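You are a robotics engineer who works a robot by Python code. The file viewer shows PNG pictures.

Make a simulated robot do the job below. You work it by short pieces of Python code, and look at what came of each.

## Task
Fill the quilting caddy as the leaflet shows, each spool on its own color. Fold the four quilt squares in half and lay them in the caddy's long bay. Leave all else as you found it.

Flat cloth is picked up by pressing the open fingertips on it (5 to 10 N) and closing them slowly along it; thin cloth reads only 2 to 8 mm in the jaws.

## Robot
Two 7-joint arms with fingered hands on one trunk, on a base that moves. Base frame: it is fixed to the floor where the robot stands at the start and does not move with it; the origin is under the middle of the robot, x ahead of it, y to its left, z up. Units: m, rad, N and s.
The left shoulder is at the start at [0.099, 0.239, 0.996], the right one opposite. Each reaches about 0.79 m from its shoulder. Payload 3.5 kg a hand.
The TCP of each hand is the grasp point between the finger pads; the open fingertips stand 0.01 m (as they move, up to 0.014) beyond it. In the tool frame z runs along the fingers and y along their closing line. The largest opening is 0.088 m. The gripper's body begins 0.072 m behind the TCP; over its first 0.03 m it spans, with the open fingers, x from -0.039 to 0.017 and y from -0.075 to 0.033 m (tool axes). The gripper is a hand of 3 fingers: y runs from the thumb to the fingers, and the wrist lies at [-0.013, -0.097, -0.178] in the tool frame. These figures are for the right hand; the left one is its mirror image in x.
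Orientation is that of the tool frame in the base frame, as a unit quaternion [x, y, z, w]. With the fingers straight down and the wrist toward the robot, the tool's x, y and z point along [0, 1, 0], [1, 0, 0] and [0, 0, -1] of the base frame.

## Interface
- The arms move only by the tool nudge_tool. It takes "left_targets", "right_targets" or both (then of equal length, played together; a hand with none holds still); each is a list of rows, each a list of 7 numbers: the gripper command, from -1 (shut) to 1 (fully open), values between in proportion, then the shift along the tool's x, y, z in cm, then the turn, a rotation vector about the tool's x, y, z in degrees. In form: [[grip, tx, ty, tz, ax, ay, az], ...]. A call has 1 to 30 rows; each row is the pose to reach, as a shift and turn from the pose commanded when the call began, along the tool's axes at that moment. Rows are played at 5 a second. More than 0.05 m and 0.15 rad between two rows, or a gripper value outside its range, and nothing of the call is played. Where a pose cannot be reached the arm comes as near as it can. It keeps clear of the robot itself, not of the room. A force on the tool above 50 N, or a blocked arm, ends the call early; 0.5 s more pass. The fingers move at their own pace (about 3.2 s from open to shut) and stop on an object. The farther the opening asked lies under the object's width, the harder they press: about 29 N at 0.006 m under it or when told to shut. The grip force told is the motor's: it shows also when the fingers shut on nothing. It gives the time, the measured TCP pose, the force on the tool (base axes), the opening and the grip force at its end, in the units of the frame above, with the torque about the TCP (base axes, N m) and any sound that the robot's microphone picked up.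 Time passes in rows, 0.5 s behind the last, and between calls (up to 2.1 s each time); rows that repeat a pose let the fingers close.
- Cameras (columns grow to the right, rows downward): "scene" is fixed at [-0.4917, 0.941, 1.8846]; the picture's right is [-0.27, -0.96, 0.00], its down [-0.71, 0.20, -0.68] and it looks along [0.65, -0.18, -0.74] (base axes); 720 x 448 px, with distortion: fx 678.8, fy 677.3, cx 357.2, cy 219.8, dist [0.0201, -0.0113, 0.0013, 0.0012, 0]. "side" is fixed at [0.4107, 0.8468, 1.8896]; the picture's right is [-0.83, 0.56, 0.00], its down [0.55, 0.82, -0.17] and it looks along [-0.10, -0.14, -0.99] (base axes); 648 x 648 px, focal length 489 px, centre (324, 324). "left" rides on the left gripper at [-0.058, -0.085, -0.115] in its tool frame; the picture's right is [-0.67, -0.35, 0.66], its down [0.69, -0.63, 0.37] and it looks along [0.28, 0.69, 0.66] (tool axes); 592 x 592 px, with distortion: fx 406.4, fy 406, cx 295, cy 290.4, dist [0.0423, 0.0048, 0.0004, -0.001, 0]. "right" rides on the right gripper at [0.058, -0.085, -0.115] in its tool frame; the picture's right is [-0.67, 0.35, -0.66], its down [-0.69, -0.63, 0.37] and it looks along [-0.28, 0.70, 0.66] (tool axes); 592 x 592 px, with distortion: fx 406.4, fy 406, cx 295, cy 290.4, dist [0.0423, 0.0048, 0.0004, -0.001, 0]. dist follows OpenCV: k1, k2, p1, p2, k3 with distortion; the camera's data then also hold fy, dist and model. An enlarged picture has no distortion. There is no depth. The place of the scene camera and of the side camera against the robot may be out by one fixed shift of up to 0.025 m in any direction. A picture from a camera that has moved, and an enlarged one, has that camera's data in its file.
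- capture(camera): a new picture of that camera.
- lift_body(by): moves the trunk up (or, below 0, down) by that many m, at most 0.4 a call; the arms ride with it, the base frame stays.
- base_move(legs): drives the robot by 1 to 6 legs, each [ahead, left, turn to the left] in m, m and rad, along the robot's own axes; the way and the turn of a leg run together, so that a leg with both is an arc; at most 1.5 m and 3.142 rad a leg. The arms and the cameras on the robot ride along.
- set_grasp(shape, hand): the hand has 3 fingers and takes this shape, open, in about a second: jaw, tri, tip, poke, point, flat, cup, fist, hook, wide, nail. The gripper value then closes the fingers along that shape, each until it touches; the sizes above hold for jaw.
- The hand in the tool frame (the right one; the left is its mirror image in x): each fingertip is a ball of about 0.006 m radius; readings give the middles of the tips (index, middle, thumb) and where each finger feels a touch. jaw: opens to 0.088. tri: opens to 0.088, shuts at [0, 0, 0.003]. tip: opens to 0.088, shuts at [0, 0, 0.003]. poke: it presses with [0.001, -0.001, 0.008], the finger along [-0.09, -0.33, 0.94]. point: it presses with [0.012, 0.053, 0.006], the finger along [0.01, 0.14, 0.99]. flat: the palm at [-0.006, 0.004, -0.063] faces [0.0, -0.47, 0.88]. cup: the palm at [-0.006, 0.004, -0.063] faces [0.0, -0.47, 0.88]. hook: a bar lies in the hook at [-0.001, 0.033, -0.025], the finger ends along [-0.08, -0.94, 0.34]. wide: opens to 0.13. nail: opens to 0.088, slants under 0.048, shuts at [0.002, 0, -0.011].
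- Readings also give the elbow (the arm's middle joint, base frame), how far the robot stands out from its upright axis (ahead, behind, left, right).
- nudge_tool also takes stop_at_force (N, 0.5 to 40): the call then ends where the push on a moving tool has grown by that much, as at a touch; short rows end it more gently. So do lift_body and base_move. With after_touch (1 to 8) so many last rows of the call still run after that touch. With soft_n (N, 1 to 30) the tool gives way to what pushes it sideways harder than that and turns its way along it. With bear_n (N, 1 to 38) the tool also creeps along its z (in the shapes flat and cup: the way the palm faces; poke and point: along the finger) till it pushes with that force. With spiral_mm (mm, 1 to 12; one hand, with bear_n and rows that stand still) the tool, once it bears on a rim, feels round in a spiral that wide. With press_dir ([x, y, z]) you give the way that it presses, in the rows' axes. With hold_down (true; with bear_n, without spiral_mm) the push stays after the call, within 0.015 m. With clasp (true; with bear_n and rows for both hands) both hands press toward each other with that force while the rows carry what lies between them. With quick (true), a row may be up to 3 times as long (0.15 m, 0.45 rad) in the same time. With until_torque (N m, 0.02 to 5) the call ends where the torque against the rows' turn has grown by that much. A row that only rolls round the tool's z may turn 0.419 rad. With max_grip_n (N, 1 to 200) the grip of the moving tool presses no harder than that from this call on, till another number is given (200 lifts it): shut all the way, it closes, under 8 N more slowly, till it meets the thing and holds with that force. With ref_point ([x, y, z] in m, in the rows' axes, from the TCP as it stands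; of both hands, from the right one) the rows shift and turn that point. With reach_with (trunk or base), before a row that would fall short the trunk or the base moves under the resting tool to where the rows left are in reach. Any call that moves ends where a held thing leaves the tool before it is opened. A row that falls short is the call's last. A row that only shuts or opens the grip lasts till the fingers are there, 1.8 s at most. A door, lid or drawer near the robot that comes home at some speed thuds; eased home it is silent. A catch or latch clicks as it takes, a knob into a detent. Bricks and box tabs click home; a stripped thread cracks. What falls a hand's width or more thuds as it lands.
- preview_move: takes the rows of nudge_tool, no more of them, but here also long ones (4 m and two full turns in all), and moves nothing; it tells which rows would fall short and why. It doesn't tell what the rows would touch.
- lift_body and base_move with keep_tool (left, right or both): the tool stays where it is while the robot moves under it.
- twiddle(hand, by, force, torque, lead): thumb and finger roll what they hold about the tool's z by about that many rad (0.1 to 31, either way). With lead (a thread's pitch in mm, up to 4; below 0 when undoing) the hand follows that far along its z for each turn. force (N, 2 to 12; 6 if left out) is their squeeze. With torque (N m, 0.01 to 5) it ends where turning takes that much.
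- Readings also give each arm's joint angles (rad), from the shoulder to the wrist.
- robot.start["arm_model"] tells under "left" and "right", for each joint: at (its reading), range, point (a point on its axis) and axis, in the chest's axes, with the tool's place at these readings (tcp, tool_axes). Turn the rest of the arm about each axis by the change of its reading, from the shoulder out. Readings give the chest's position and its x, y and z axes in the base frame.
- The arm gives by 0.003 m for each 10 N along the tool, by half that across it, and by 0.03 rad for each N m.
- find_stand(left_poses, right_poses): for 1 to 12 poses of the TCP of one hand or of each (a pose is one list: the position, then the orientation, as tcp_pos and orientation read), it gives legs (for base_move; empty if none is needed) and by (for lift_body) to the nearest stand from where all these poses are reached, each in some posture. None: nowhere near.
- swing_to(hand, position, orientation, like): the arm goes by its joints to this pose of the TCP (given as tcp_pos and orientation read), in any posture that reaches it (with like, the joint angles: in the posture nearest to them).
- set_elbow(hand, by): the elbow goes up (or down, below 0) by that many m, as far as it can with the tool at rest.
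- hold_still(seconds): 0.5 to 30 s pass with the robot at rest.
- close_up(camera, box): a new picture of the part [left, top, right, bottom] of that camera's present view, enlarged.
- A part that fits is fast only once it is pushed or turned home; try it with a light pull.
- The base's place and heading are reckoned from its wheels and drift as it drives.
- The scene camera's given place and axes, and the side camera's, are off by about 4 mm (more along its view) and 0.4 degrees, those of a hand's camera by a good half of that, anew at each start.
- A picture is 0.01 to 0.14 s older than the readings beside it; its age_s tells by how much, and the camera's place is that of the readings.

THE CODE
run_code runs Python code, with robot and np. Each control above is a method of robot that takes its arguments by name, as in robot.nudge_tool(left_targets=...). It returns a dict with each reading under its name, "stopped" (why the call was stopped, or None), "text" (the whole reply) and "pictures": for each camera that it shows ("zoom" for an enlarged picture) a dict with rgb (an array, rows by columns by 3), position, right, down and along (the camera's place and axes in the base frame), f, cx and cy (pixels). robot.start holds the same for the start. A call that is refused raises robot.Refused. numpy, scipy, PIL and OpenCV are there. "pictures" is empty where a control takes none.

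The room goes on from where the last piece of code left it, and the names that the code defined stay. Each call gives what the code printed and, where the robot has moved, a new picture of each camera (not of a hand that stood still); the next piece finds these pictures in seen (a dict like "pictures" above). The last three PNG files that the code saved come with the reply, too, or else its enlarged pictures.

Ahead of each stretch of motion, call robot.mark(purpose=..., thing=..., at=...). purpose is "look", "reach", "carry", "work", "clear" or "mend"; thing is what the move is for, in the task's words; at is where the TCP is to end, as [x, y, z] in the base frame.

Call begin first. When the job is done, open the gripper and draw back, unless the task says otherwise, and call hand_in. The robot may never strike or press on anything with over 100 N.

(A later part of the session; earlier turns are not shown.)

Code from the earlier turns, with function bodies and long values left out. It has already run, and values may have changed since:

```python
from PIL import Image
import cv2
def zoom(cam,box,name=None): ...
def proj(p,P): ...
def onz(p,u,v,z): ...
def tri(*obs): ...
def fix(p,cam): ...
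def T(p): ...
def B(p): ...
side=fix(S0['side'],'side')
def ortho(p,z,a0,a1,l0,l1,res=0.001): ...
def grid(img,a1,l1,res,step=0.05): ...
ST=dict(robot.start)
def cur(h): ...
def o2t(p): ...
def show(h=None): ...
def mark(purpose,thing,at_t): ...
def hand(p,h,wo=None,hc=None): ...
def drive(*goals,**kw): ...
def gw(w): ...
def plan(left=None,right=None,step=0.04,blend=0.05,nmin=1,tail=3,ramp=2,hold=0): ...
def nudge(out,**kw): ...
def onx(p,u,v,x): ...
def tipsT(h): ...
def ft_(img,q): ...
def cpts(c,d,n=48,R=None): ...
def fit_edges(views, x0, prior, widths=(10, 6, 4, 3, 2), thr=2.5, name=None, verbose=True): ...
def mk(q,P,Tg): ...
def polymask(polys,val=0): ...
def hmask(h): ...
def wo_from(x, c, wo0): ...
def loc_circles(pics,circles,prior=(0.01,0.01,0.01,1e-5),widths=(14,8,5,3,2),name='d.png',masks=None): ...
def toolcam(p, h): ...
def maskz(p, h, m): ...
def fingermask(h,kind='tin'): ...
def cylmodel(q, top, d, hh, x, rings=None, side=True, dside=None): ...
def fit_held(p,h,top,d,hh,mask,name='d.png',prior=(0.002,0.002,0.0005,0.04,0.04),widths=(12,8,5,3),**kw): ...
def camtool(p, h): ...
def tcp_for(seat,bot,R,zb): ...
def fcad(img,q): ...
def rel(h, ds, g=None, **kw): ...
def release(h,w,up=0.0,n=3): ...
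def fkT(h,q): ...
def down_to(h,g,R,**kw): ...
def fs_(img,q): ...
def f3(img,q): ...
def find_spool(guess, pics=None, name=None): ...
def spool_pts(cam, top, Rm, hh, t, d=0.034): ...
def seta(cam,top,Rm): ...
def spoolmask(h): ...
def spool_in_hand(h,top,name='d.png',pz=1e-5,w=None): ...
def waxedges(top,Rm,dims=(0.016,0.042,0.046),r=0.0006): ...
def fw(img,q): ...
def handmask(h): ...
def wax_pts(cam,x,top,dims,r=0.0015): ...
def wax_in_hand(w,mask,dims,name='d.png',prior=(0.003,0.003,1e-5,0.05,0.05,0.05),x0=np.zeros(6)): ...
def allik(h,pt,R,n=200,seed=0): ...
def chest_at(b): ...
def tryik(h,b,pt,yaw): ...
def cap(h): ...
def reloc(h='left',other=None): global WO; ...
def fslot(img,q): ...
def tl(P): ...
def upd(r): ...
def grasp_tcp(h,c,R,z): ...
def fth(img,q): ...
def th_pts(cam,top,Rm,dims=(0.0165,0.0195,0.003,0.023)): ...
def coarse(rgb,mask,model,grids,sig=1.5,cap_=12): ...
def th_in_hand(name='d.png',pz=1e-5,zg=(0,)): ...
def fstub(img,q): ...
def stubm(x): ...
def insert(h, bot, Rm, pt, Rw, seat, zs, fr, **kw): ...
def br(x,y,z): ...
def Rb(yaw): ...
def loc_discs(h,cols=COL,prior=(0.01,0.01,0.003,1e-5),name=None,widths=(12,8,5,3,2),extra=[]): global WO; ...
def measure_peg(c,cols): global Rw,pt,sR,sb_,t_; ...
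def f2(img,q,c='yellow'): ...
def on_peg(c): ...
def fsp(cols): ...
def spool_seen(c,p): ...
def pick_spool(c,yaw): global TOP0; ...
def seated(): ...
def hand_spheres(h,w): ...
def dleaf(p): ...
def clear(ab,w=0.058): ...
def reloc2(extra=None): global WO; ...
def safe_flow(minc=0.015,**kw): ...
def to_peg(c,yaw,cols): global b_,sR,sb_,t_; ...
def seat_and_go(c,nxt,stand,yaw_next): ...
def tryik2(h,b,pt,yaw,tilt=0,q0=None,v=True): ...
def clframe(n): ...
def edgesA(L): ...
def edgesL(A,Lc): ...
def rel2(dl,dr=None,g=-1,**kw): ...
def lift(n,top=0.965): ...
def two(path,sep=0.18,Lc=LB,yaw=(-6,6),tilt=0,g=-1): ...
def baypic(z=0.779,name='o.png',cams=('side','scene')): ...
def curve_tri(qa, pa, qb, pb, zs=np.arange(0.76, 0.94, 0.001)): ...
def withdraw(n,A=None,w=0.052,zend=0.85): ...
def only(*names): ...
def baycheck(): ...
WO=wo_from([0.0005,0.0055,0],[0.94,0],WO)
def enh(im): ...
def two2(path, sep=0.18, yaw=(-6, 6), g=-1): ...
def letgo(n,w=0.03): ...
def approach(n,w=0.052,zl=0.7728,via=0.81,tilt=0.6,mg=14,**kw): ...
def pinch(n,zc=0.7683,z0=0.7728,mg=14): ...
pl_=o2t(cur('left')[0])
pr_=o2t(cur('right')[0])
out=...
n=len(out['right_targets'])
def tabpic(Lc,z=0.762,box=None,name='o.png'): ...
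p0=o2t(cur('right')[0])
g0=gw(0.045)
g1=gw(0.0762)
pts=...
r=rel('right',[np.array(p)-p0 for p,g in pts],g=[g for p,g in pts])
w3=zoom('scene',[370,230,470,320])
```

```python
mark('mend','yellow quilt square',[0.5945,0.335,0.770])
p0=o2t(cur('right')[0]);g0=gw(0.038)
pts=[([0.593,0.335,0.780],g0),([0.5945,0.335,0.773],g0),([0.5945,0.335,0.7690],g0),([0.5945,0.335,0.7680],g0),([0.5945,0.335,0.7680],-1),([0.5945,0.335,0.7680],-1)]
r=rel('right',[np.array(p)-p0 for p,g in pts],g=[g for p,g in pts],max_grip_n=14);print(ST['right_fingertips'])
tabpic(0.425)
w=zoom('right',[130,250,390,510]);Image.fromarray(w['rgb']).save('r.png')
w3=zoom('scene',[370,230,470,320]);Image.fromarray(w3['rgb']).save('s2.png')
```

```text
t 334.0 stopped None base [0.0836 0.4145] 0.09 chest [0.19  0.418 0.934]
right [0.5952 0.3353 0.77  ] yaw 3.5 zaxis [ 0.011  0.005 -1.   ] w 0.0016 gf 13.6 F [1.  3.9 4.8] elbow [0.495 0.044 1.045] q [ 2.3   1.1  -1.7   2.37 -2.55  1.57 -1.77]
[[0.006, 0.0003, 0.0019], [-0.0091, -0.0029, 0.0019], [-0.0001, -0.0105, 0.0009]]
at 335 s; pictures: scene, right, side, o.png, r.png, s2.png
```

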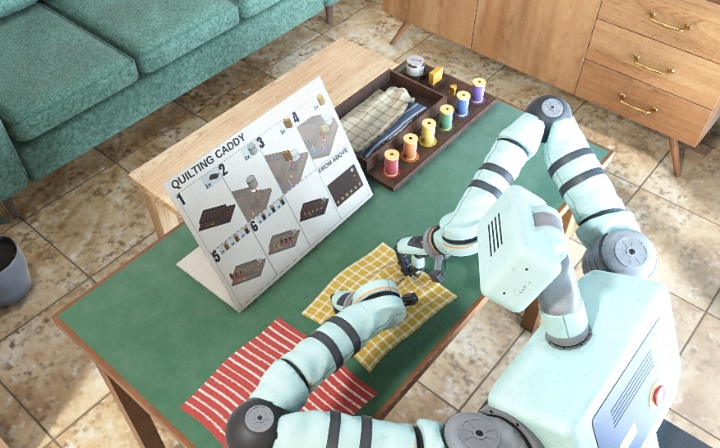

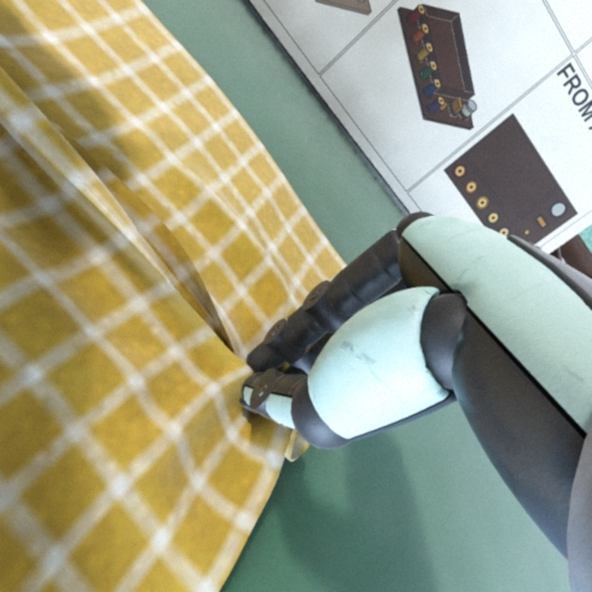

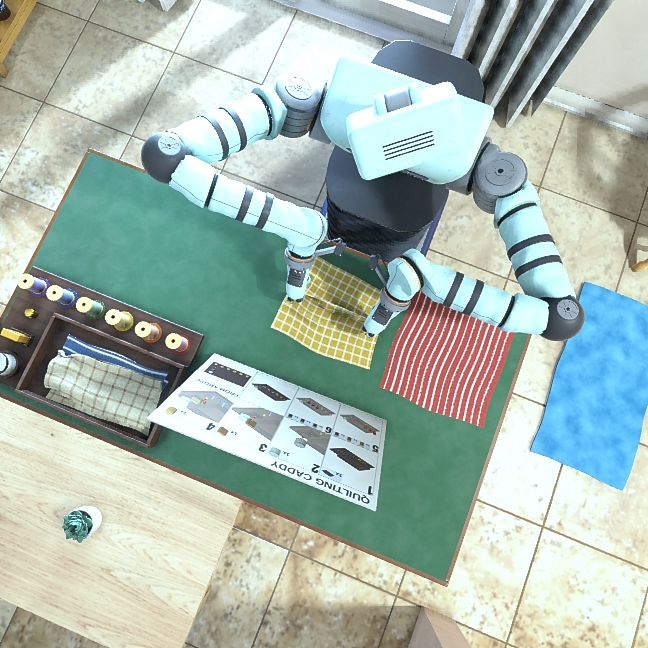

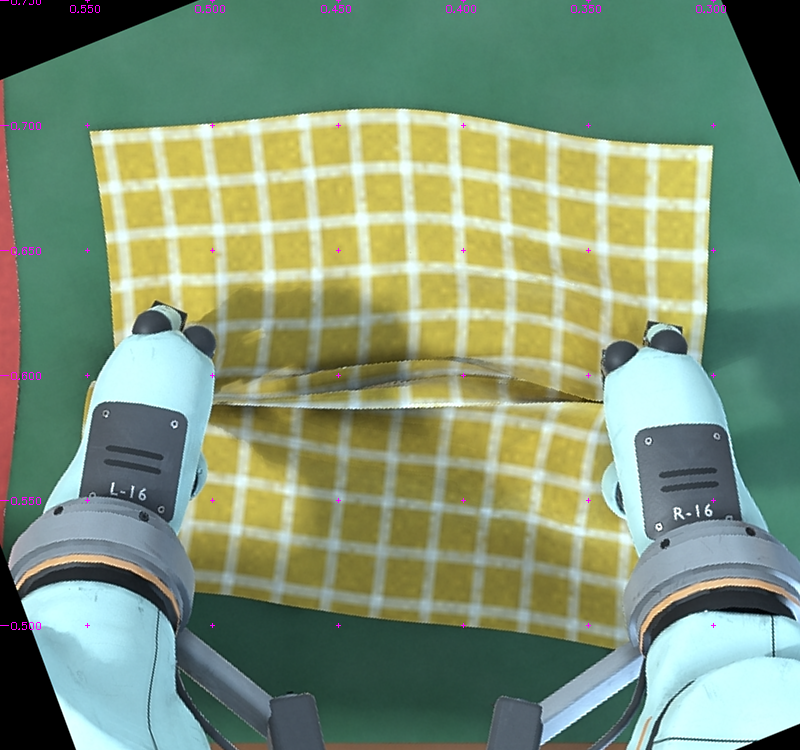

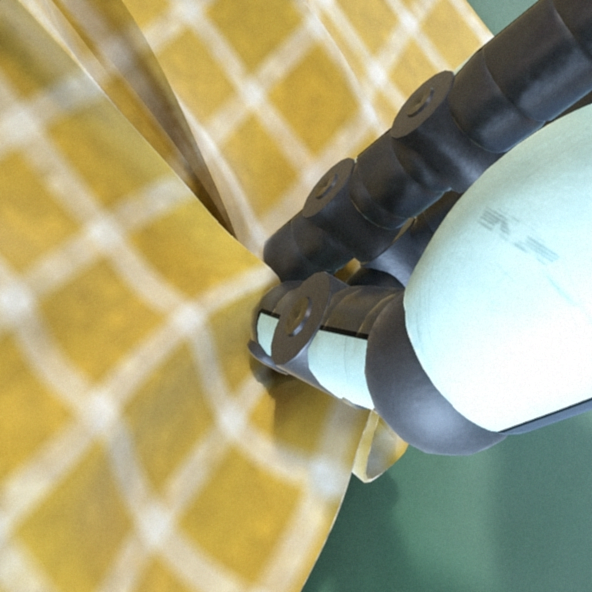

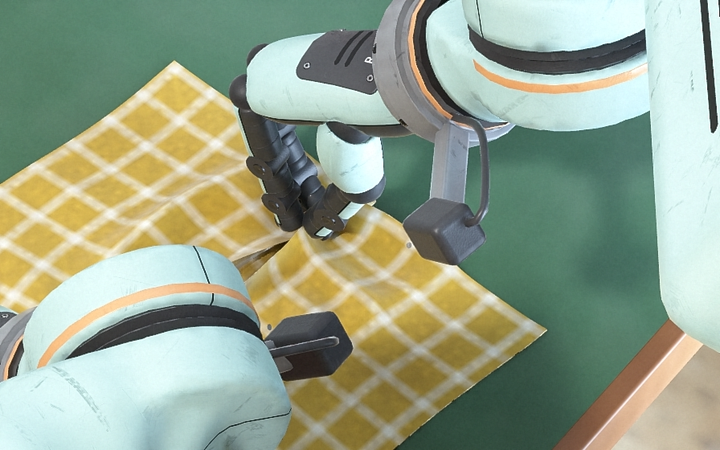

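```python
pl_=o2t(cur('left')[0]);mark('carry','yellow quilt square',[pl_[0],pl_[1],0.965])
zr=(0.002,0.005,0.011,0.020,0.032,0.042)
r=rel2([[0,0,max(0,z-0.0095)] for z in zr],[[0,0,z] for z in zr])
tabpic(0.425)
w=zoom('right',[130,250,390,510]);Image.fromarray(w['rgb']).save('r.png')
w3=zoom('scene',[370,220,470,310]);Image.fromarray(w3['rgb']).save('s2.png')
```

```text
t 336.7 stopped None base [0.0836 0.4145] 0.09 chest [0.191 0.418 0.934]
left [0.6036 0.515  0.8099] yaw -8.7 zaxis [ 0.009 -0.    -1.   ] w 0.0 gf 14.0 F [-0.3 -0.8  1.1] elbow [0.484 0.829 0.999] q [ 2.03  1.2  -1.26  2.35  1.69 -1.75  2.05]
right [0.5948 0.3348 0.8101] yaw 3.5 zaxis [ 0.01   0.004 -1.   ] w 0.0 gf 13.9 F [ 1.1  1.2 -0.4] elbow [0.481 0.038 1.065] q [ 2.38  1.14 -1.64  2.35 -2.42  1.6  -1.86]
{'left_fingertips': [[-0.0067, -0.0022, 0.002], [0.007, -0.0034, 0.0024], [-0.0007, -0.0107, 0.0015]], 'right_fingertips': [[0.0044, 0.0, 0.0029], [-0.0099, -0.0022, 0.0036], [0.0002, -0.01, 0.0019]]}
at 337 s; pictures: scene, right, left, side, o.png, r.png, s2.png
```

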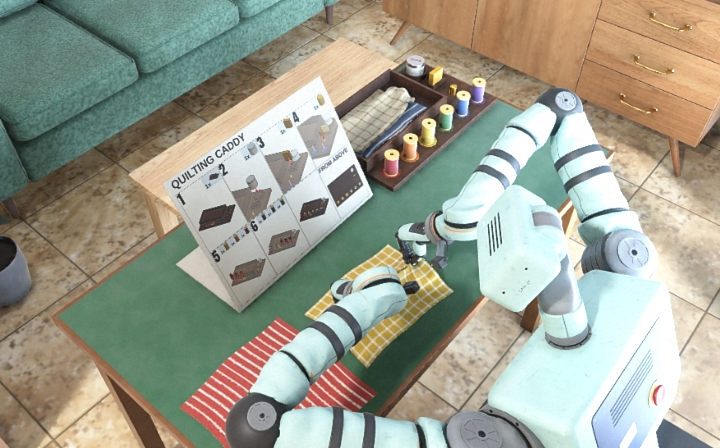

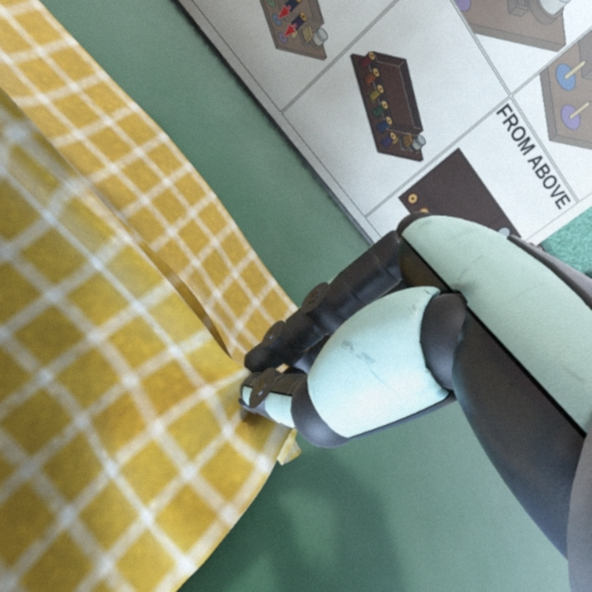

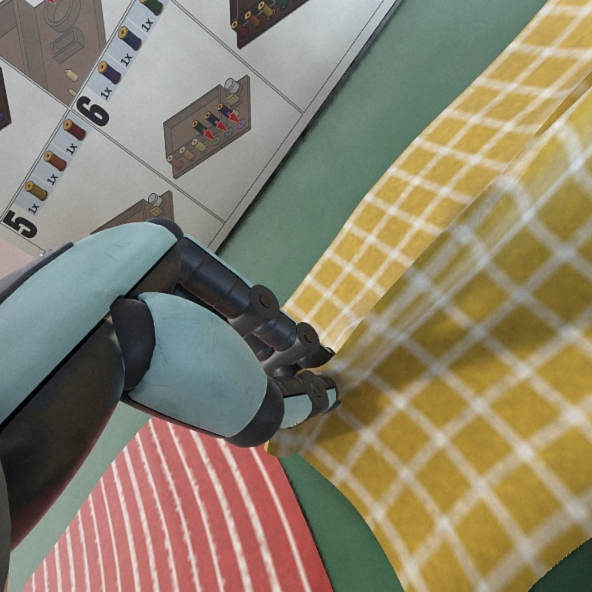

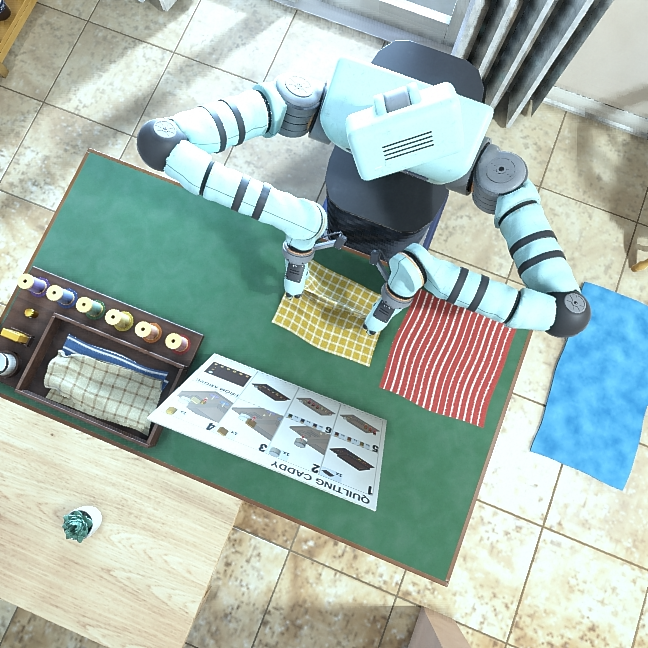

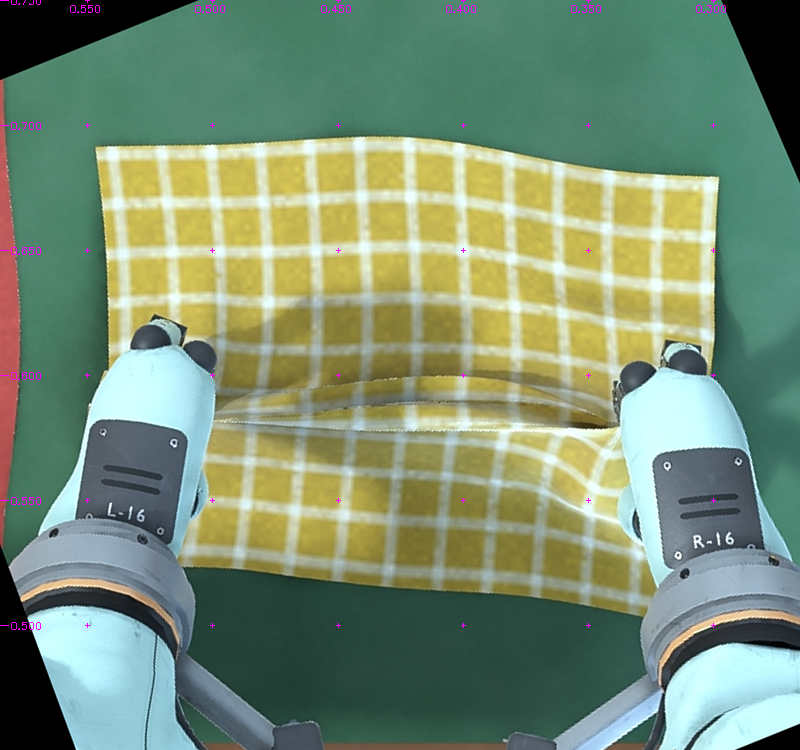

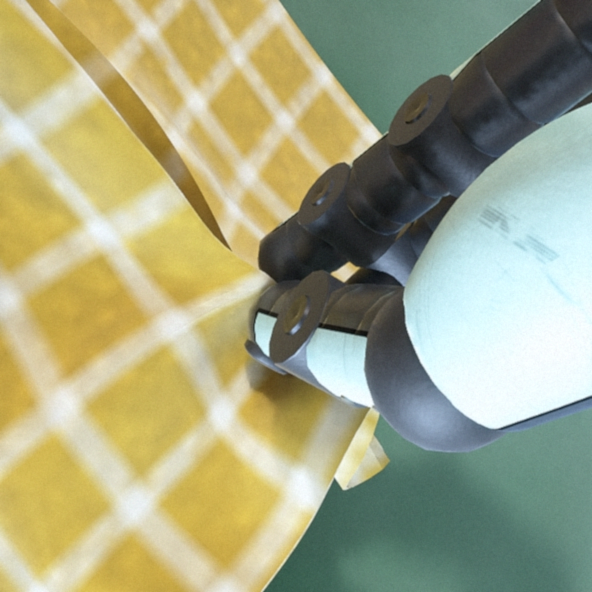

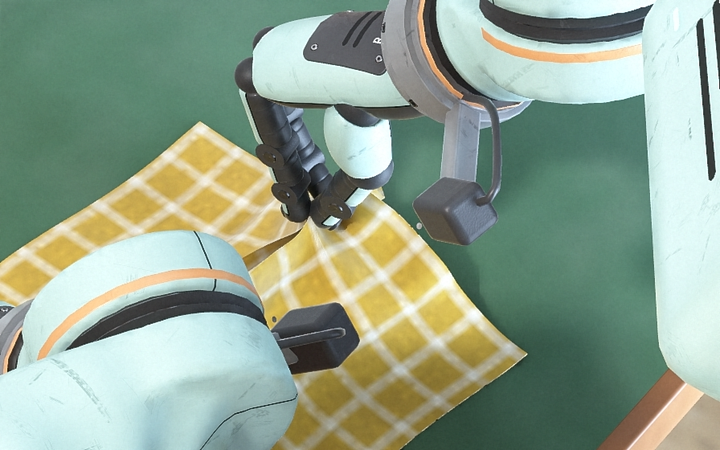

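```python
r=rel2([[0,0,z] for z in(0.012,0.032,0.056,0.081,0.106,0.130,0.150,0.162)])
mark('carry','yellow quilt square',[0.975,0.0975,0.82])
r=drive((0.186,0.008,0))
pl,pr=baycheck()
w2=zoom('side',[40,190,220,370]);Image.fromarray(w2['rgb']).save('s.png')
w3=zoom('scene',[400,40,540,180]);Image.fromarray(w3['rgb']).save('s2.png')
```

```text
t 338.8 stopped None base [0.0836 0.4145] 0.09 chest [0.19  0.418 0.934]
left [0.6033 0.5156 0.9717] yaw -8.5 zaxis [ 0.009 -0.    -1.   ] w 0.0 gf 13.8 F [-2.4  1.   1.7] elbow [0.456 0.818 1.081] q [ 2.4   1.23 -1.18  2.08  2.2  -1.93  1.89]
right [0.5946 0.335  0.9718] yaw 3.5 zaxis [ 0.01   0.004 -1.   ] w 0.0 gf 14.1 F [2.3 2.1 0. ] elbow [0.435 0.035 1.127] q [ 2.68  1.2  -1.49  2.09 -2.05  1.77 -2.28]
{'left_fingertips': [[-0.0067, -0.0022, 0.002], [0.007, -0.0034, 0.0024], [-0.0007, -0.0107, 0.0015]], 'right_fingertips': [[0.0044, 0.0, 0.0029], [-0.0099, -0.0022, 0.0036], [0.0002, -0.01, 0.0019]]}
t 342.1 stopped None base [0.1902 0.0139] 0.2 chest [0.296 0.014 0.933]
left [0.7087 0.112  0.9713] yaw -8.5 zaxis [ 0.006  0.001 -1.   ] w 0.0 gf 14.5 F [-2.7  1.6  0.8] elbow [0.561 0.414 1.081] q [ 2.4   1.23 -1.18  2.08  2.2  -1.93  1.9 ]
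right [ 0.7001 -0.0682  0.9718] yaw 3.5 zaxis [ 0.01   0.004 -1.   ] w 0.0 gf 14.0 F [ 3.3  1.7 -0.1] elbow [ 0.54  -0.368  1.127] q [ 2.68  1.2  -1.49  2.09 -2.05  1.78 -2.28]
at 342 s; pictures: scene, right, left, side, o.png, s.png, s2.png
```

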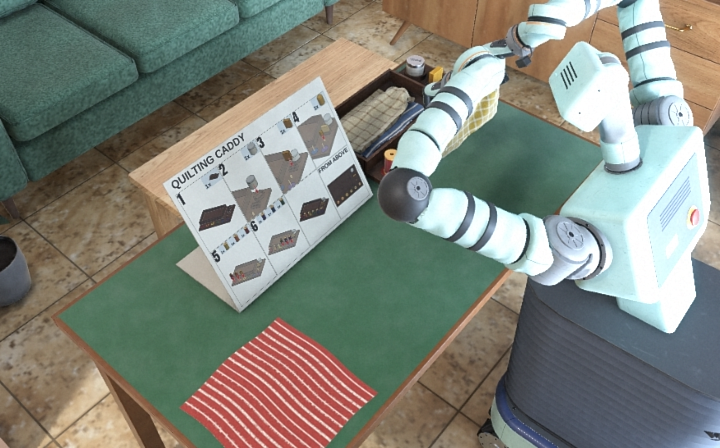

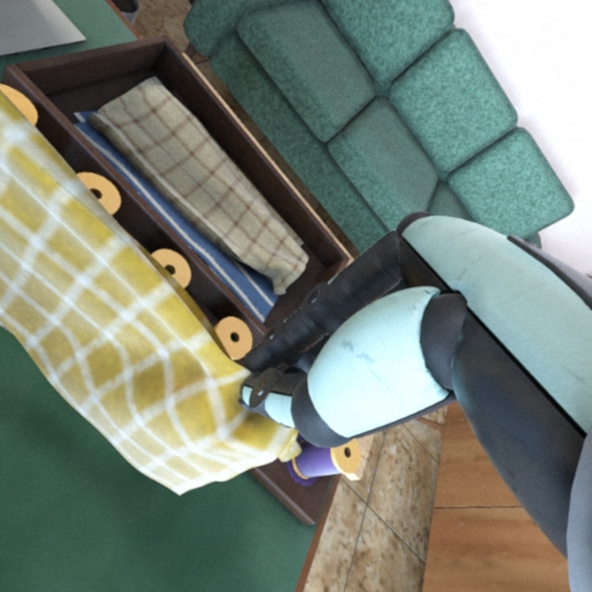

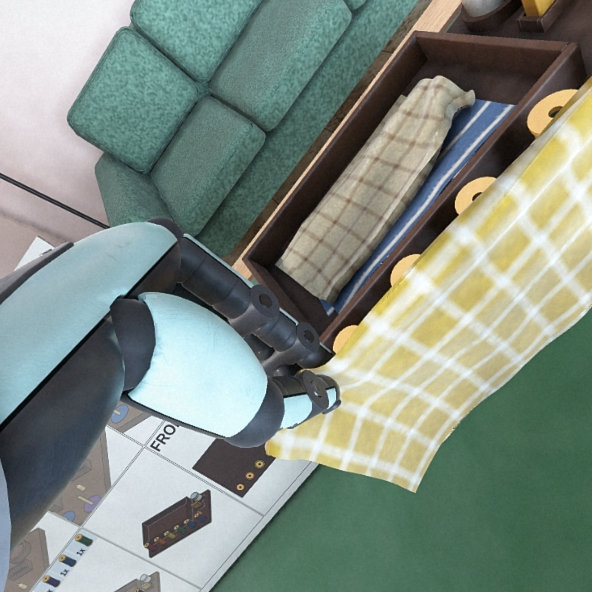

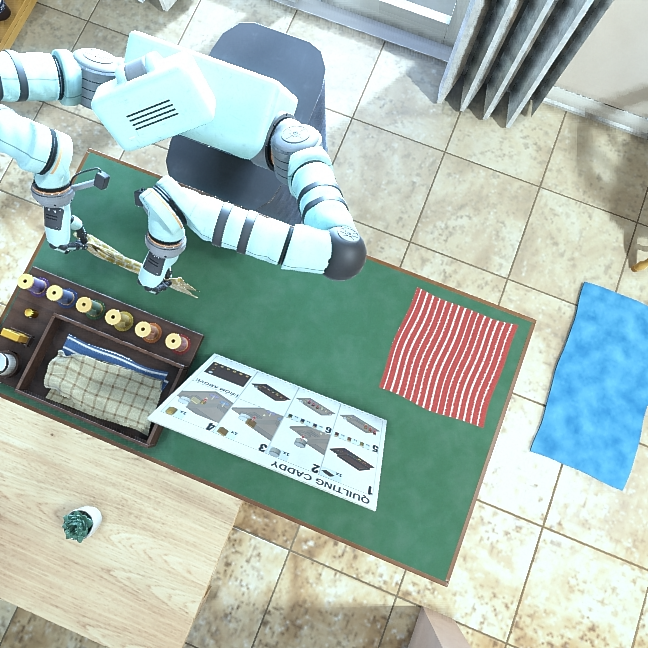

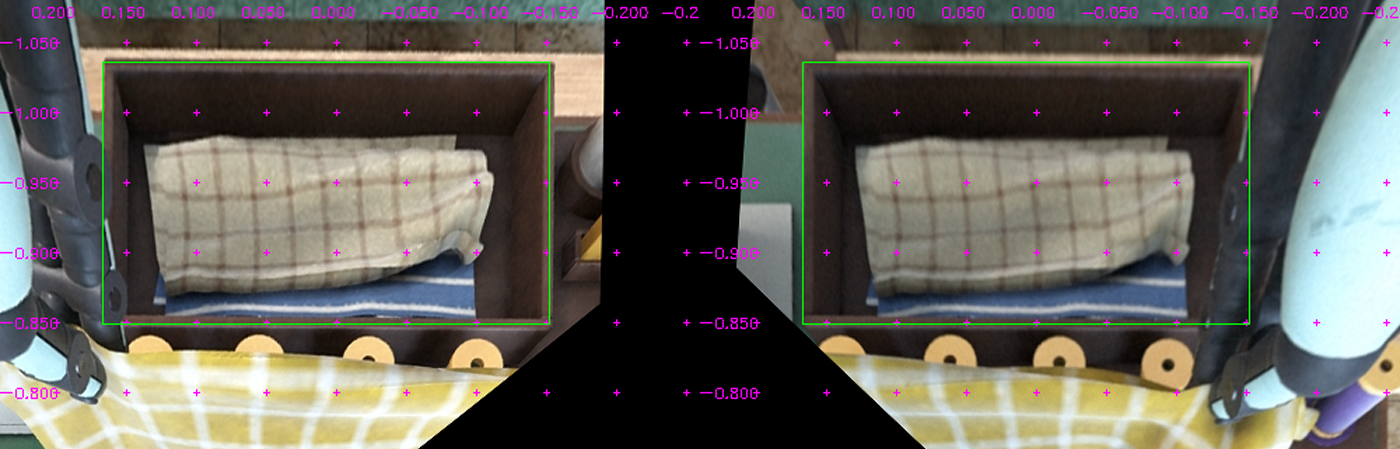

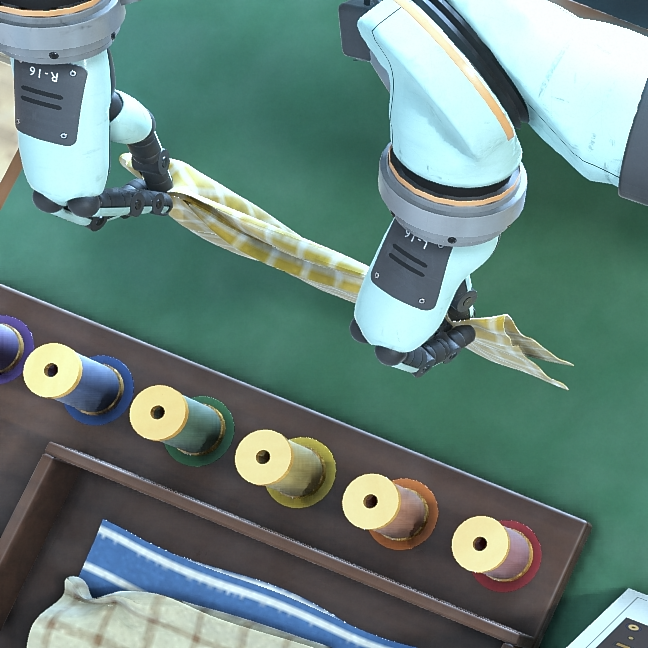

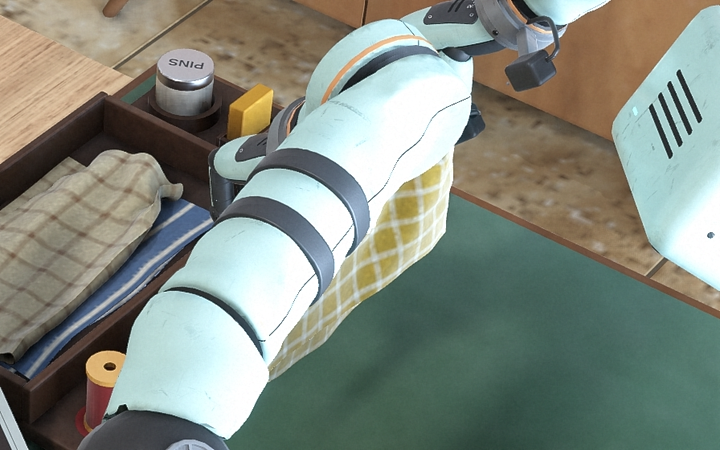

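```python
WO=wo_from([0.0005,0.0015,0],[0.94,0],WO)
ql=hand(pl,'left');qr=hand(pr,'right');qs=fix(w2,'side');qc=fix(w3,'scene')
P,e=tri((qr,181,495),(qc,447,232));print('right near corner',T(P).round(4),e)
P,e=tri((ql,416,492),(qs,574,365));print('left near corner',T(P).round(4),e)
for z in(0.84,0.85,0.86,0.87):print('left far',T(onz(qs,568,388,z)).round(3))
hem_c=[(447,232),(425,255),(385,285),(345,320),(320,345),(272,380)]
for p in[(140,465),(90,420),(50,380),(10,332)]:print('near hem',curve_tri(qr,p,qc,hem_c,np.arange(0.8,0.92,0.001)))
def pile(name='p.png'):
    a=fix(zoom('side',[0,290,190,480]),'side');b=fix(zoom('scene',[320,40,500,200]),'scene')
    zs=np.arange(0.775,0.875,0.002);cs=[]
    def nm(im):
        g=im.astype(np.float32).mean(2);g=cv2.GaussianBlur(g,(0,0),0.8);g=g-cv2.GaussianBlur(g,(0,0),5);return g
    for z in zs:
        x=nm(ortho(a,z,0.85,1.035,-0.15,0.165,0.001));y=nm(ortho(b,z,0.85,1.035,-0.15,0.165,0.001));G=lambda v:cv2.GaussianBlur(v,(0,0),9)
        cs.append(G(x*y)/np.sqrt(G(x*x)*G(y*y)+1e-3))
    cs=np.array(cs);Z=zs[cs.argmax(0)];C=cs.max(0)
    print('A\\L  ',*['%6.3f'%l for l in np.arange(0.12,-0.13,-0.03)])
    for A in np.arange(1.015,0.86,-0.015):
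        i=int((1.035-A)*1000);print('%.3f'%A,*[('%6.3f'%Z[i,int((0.165-l)*1000)] if C[i,int((0.165-l)*1000)]>0.6 else '   .  ') for l in np.arange(0.12,-0.13,-0.03)])
pile()
```

```text
right near corner [ 0.6777 -0.0988  0.8801] [0.0005, 0.0005]
left near corner [0.6879 0.1468 0.8653] [0.0005, 0.0005]
left far [0.7   0.141 0.84 ]
left far [0.701 0.144 0.85 ]
left far [0.702 0.147 0.86 ]
left far [0.703 0.151 0.87 ]
near hem (array([ 0.679 , -0.0747,  0.873 ]), np.float64(0.0))
near hem (array([ 0.6789, -0.0413,  0.877 ]), np.float64(0.2))
near hem (array([ 0.6825, -0.016 ,  0.873 ]), np.float64(0.1))
near hem (array([0.6969, 0.0145, 0.846 ]), np.float64(0.1))
A\L    0.120  0.090  0.060  0.030  0.000 -0.030 -0.060 -0.090 -0.120
1.015    .      .      .    0.779  0.777  0.777    .    0.777  0.825
1.000    .      .      .    0.781  0.781    .      .      .      .  
0.985    .      .    0.781  0.781  0.783  0.787  0.791    .    0.797
0.970    .      .    0.779  0.779  0.783    .    0.791  0.797    .  
0.955    .    0.829  0.779  0.779  0.779  0.779  0.785    .    0.807
0.940    .    0.779  0.779  0.779  0.779  0.779    .      .    0.805
0.925    .    0.781  0.779  0.825    .      .      .      .    0.793
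0.910    .    0.781  0.779    .      .    0.793  0.793    .    0.777
0.895    .    0.779  0.779  0.779  0.779  0.779  0.779  0.779    .  
0.880  0.779  0.779  0.779  0.777  0.777  0.779  0.777    .      .  
0.865    .      .      .      .    0.835    .      .      .      .
at 342 s; pictures: 557_zoom.png, 558_zoom.png
```

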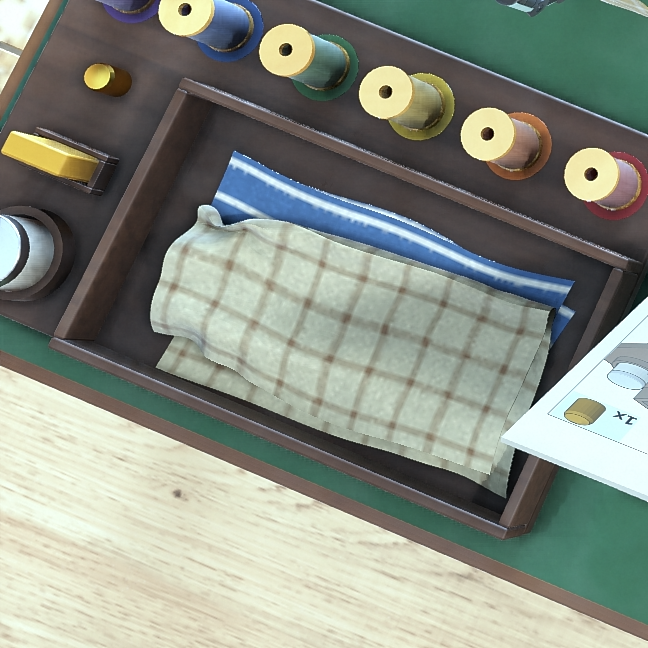

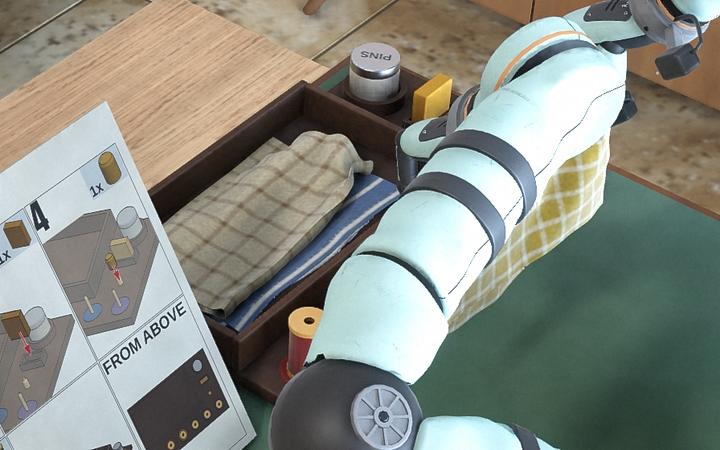

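```python
mark('carry','yellow quilt square',[0.971,0.0975,0.802])
r=safe_flow(**two([(0.888,0.968,0.6),(0.891,0.903,0)]),step=0.028,blend=0.025,ramp=3,tail=3)
W=two([(0.892,0.892,0),(0.905,0.873,0),(0.936,0.840,0),(0.971,0.802,0)])
r=safe_flow(**W,step=0.016,blend=0.012,ramp=2,tail=2)
baypic(z=0.785,cams=('side',))
```

```text
left leaflet clearance (np.float64(0.075), 11, 10) lowest elbow 1.01 end q [ 2.12  0.91 -1.16  1.45  1.76 -1.71  1.44]
right leaflet clearance (np.float64(0.248), 11, 13) lowest elbow 1.06 end q [ 2.36  0.99 -1.57  1.47 -2.08  1.41 -2.59]
rows 12
t 345.3 stopped None base [0.1906 0.0155] 0.2 chest [0.297 0.016 0.933]
left [0.8906 0.0978 0.9034] yaw -6.2 zaxis [ 0.006 -0.004 -1.   ] w 0.0 gf 14.2 F [-1.2 -0.9  2.3] elbow [0.63 0.35 1.01] q [ 2.13  0.92 -1.17  1.47  1.76 -1.7   1.45]
right [ 0.8905 -0.082   0.904 ] yaw 6.1 zaxis [ 0.004 -0.002 -1.   ] w 0.0 gf 14.2 F [1.5 0.7 1.3] elbow [ 0.607 -0.327  1.064] q [ 2.37  1.   -1.56  1.49 -2.08  1.42 -2.58]
left leaflet clearance (np.float64(0.032), 10, 12) lowest elbow 0.95 end q [ 1.96  0.71 -1.18  1.07  1.53 -1.41  1.14]
right leaflet clearance (np.float64(0.211), 9, 13) lowest elbow 0.99 end q [ 2.14  0.78 -1.56  1.1  -2.07  1.18 -2.67]
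rows 11
t 349.0 stopped None base [0.1906 0.0155] 0.2 chest [0.298 0.016 0.933]
left [0.9713 0.0978 0.8015] yaw -5.7 zaxis [-0.004  0.003 -1.   ] w 0.0 gf 14.0 F [-2.4 -0.9  1.5] elbow [0.652 0.303 0.95 ] q [ 1.97  0.7  -1.17  1.08  1.52 -1.43  1.16]
right [ 0.9711 -0.0826  0.8013] yaw 6.1 zaxis [-0.002  0.006 -1.   ] w 0.0 gf 13.8 F [1.1 2.2 0.3] elbow [ 0.644 -0.284  0.996] q [ 2.14  0.8  -1.56  1.12 -2.07  1.18 -2.66]
at 349 s; pictures: scene, right, left, side, o.png
```

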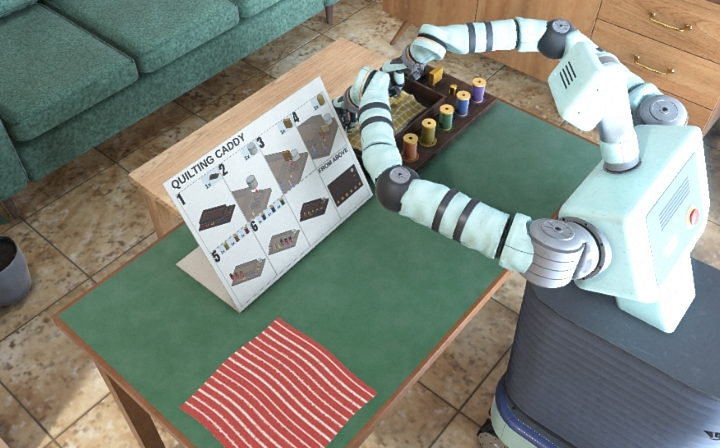

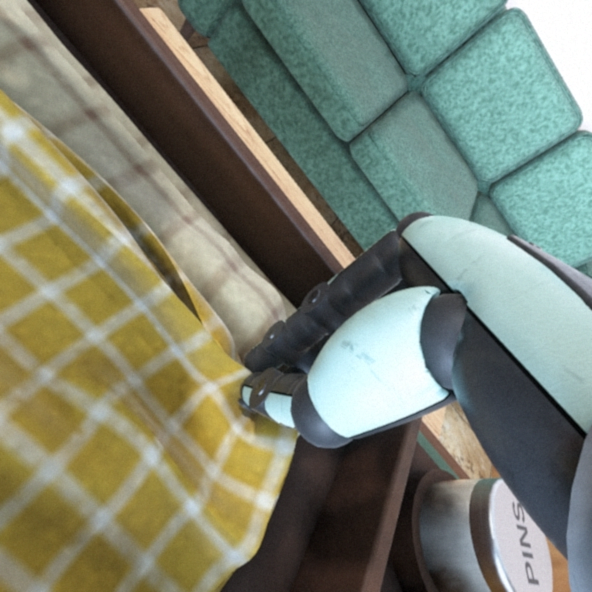

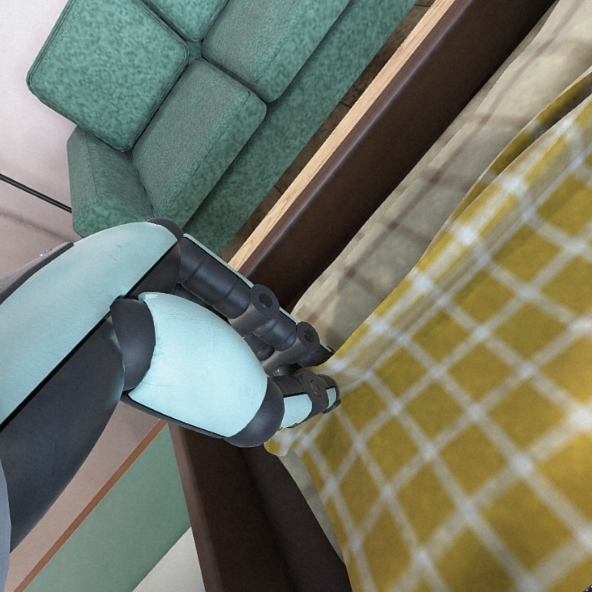

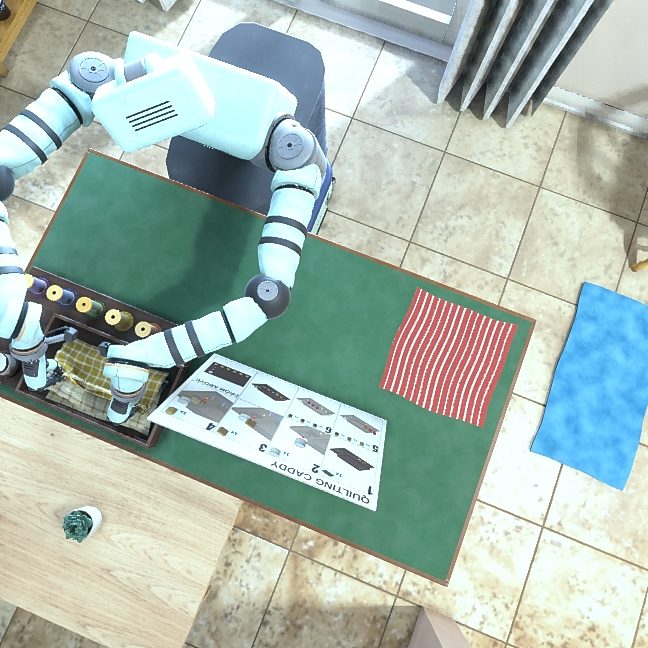

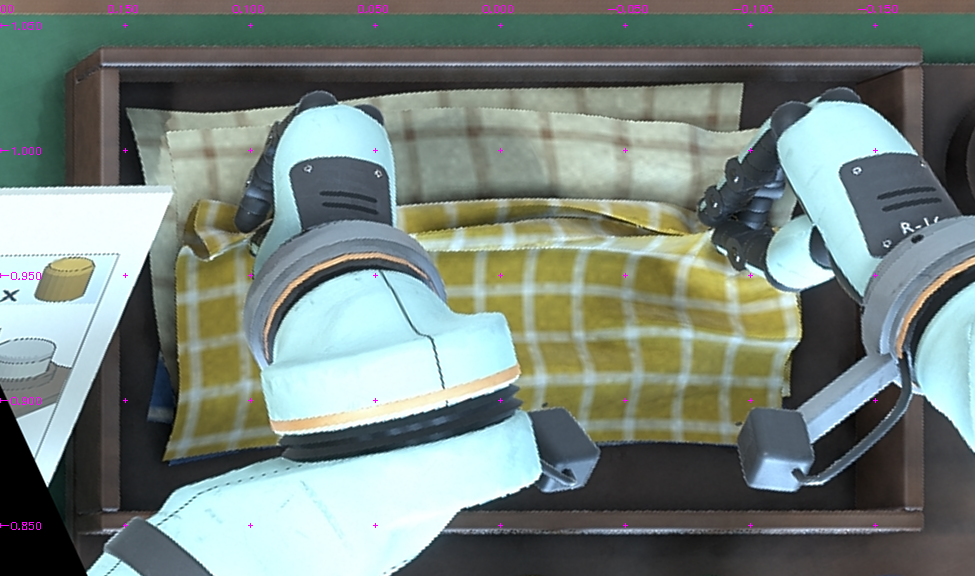

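```python
letgo('yellow',0.032)
baypic(z=0.785,cams=('side',))
```

```text
t 350.3 stopped None base [0.1906 0.0155] 0.2 chest [0.298 0.016 0.933]
left [0.9713 0.0978 0.8016] yaw -5.7 zaxis [-0.002  0.004 -1.   ] w 0.032 gf 0.0 F [-2.4 -0.8  1.6] elbow [0.652 0.303 0.95 ] q [ 1.97  0.7  -1.17  1.08  1.52 -1.43  1.16]
right [ 0.971  -0.0828  0.8015] yaw 6.1 zaxis [-0.002  0.006 -1.   ] w 0.032 gf 0.1 F [1.2 2.2 0.1] elbow [ 0.644 -0.284  0.996] q [ 2.14  0.8  -1.56  1.12 -2.07  1.18 -2.66]
{'left_fingertips': [[-0.0051, 0.0217, 0.003], [0.0089, 0.0221, 0.003], [0.0, -0.0231, 0.0024]], 'right_fingertips': [[0.0048, 0.0219, 0.0031], [-0.0086, 0.022, 0.0026], [-0.0001, -0.0237, 0.0034]]}
at 350 s; pictures: scene, right, left, side, o.png
```

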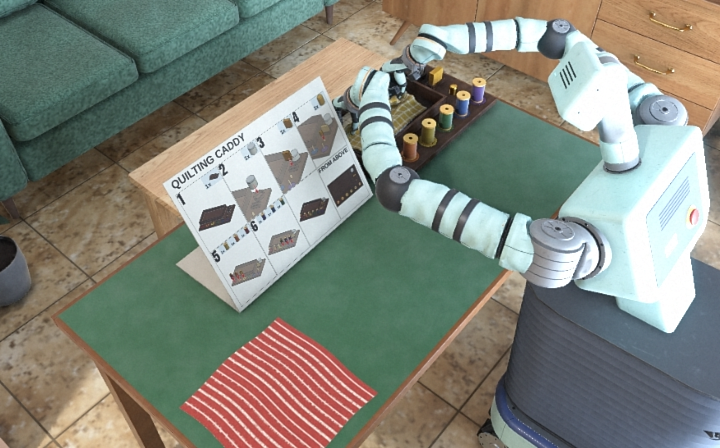

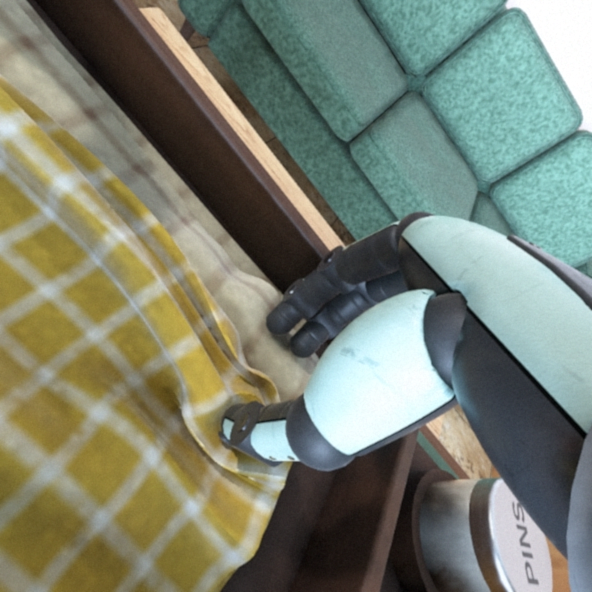

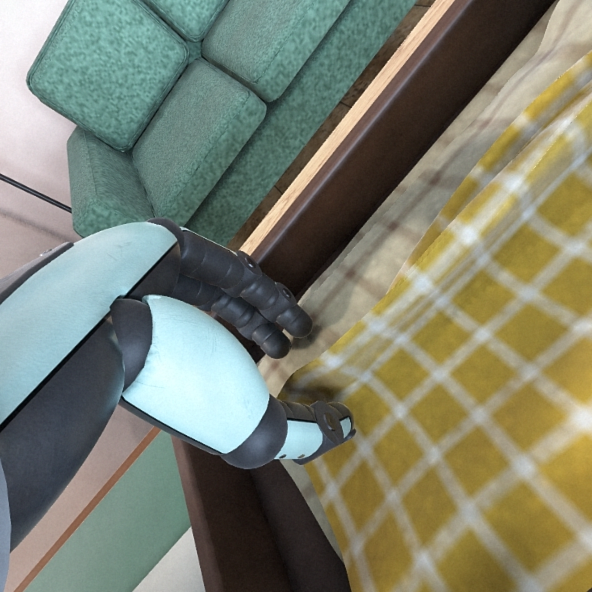

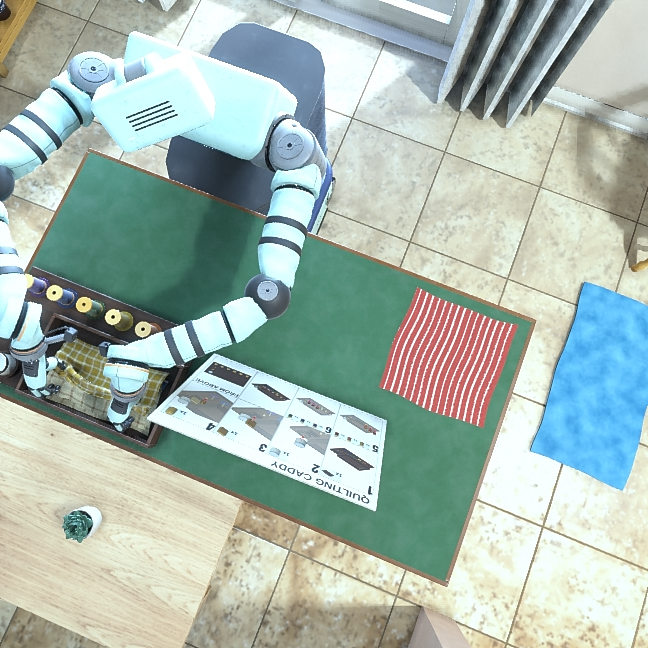

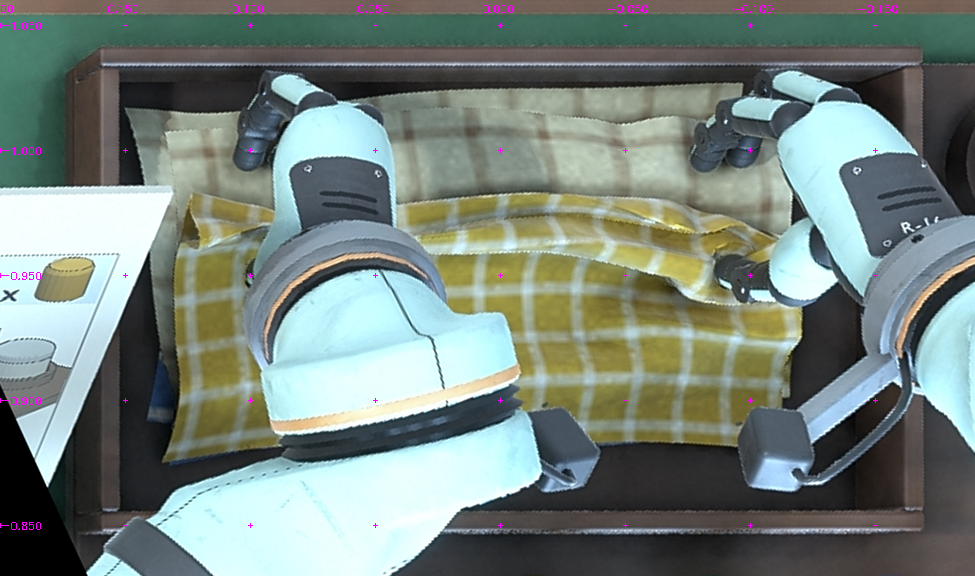

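```python
mark('mend','yellow quilt square',[0.945,0.0975,0.83])
r=safe_flow(**two([(0.971,0.825,0,gw(0.032)),(0.945,0.84,0,gw(0.016))]),step=0.018,blend=0.012,ramp=1,tail=2)
baypic(z=0.79,cams=('side',))
pl=cap('left');pr=cap('right')
ims=[grid(ortho(hand(p,h),0.79,0.88,1.03,-0.15,0.16,0.0004),1.03,0.16,0.0004) for p,h in((pl,'left'),(pr,'right'))]
Image.fromarray(np.vstack(ims)).save('h.png')
```

```text
left leaflet clearance (np.float64(0.033), 0, 11) lowest elbow 0.95 end q [ 2.01  0.78 -1.16  1.22  1.6  -1.53  1.26]
right leaflet clearance (np.float64(0.212), 0, 13) lowest elbow 1.00 end q [ 2.22  0.87 -1.57  1.25 -2.08  1.27 -2.63]
rows 5
t 351.9 stopped None base [0.1906 0.0155] 0.2 chest [0.298 0.016 0.933]
left [0.9449 0.0978 0.8405] yaw -6.2 zaxis [-0.004  0.003 -1.   ] w 0.016 gf 0.1 F [-0.1 -0.7  1.8] elbow [0.646 0.322 0.969] q [ 2.01  0.78 -1.15  1.23  1.6  -1.55  1.26]
right [ 0.9453 -0.0826  0.8399] yaw 6.1 zaxis [ 0.002  0.001 -1.   ] w 0.016 gf 0.2 F [ 2.9  0.8 -0.7] elbow [ 0.633 -0.301  1.023] q [ 2.22  0.88 -1.57  1.27 -2.08  1.26 -2.62]
at 352 s; pictures: scene, right, left, side, o.png, h.png
```

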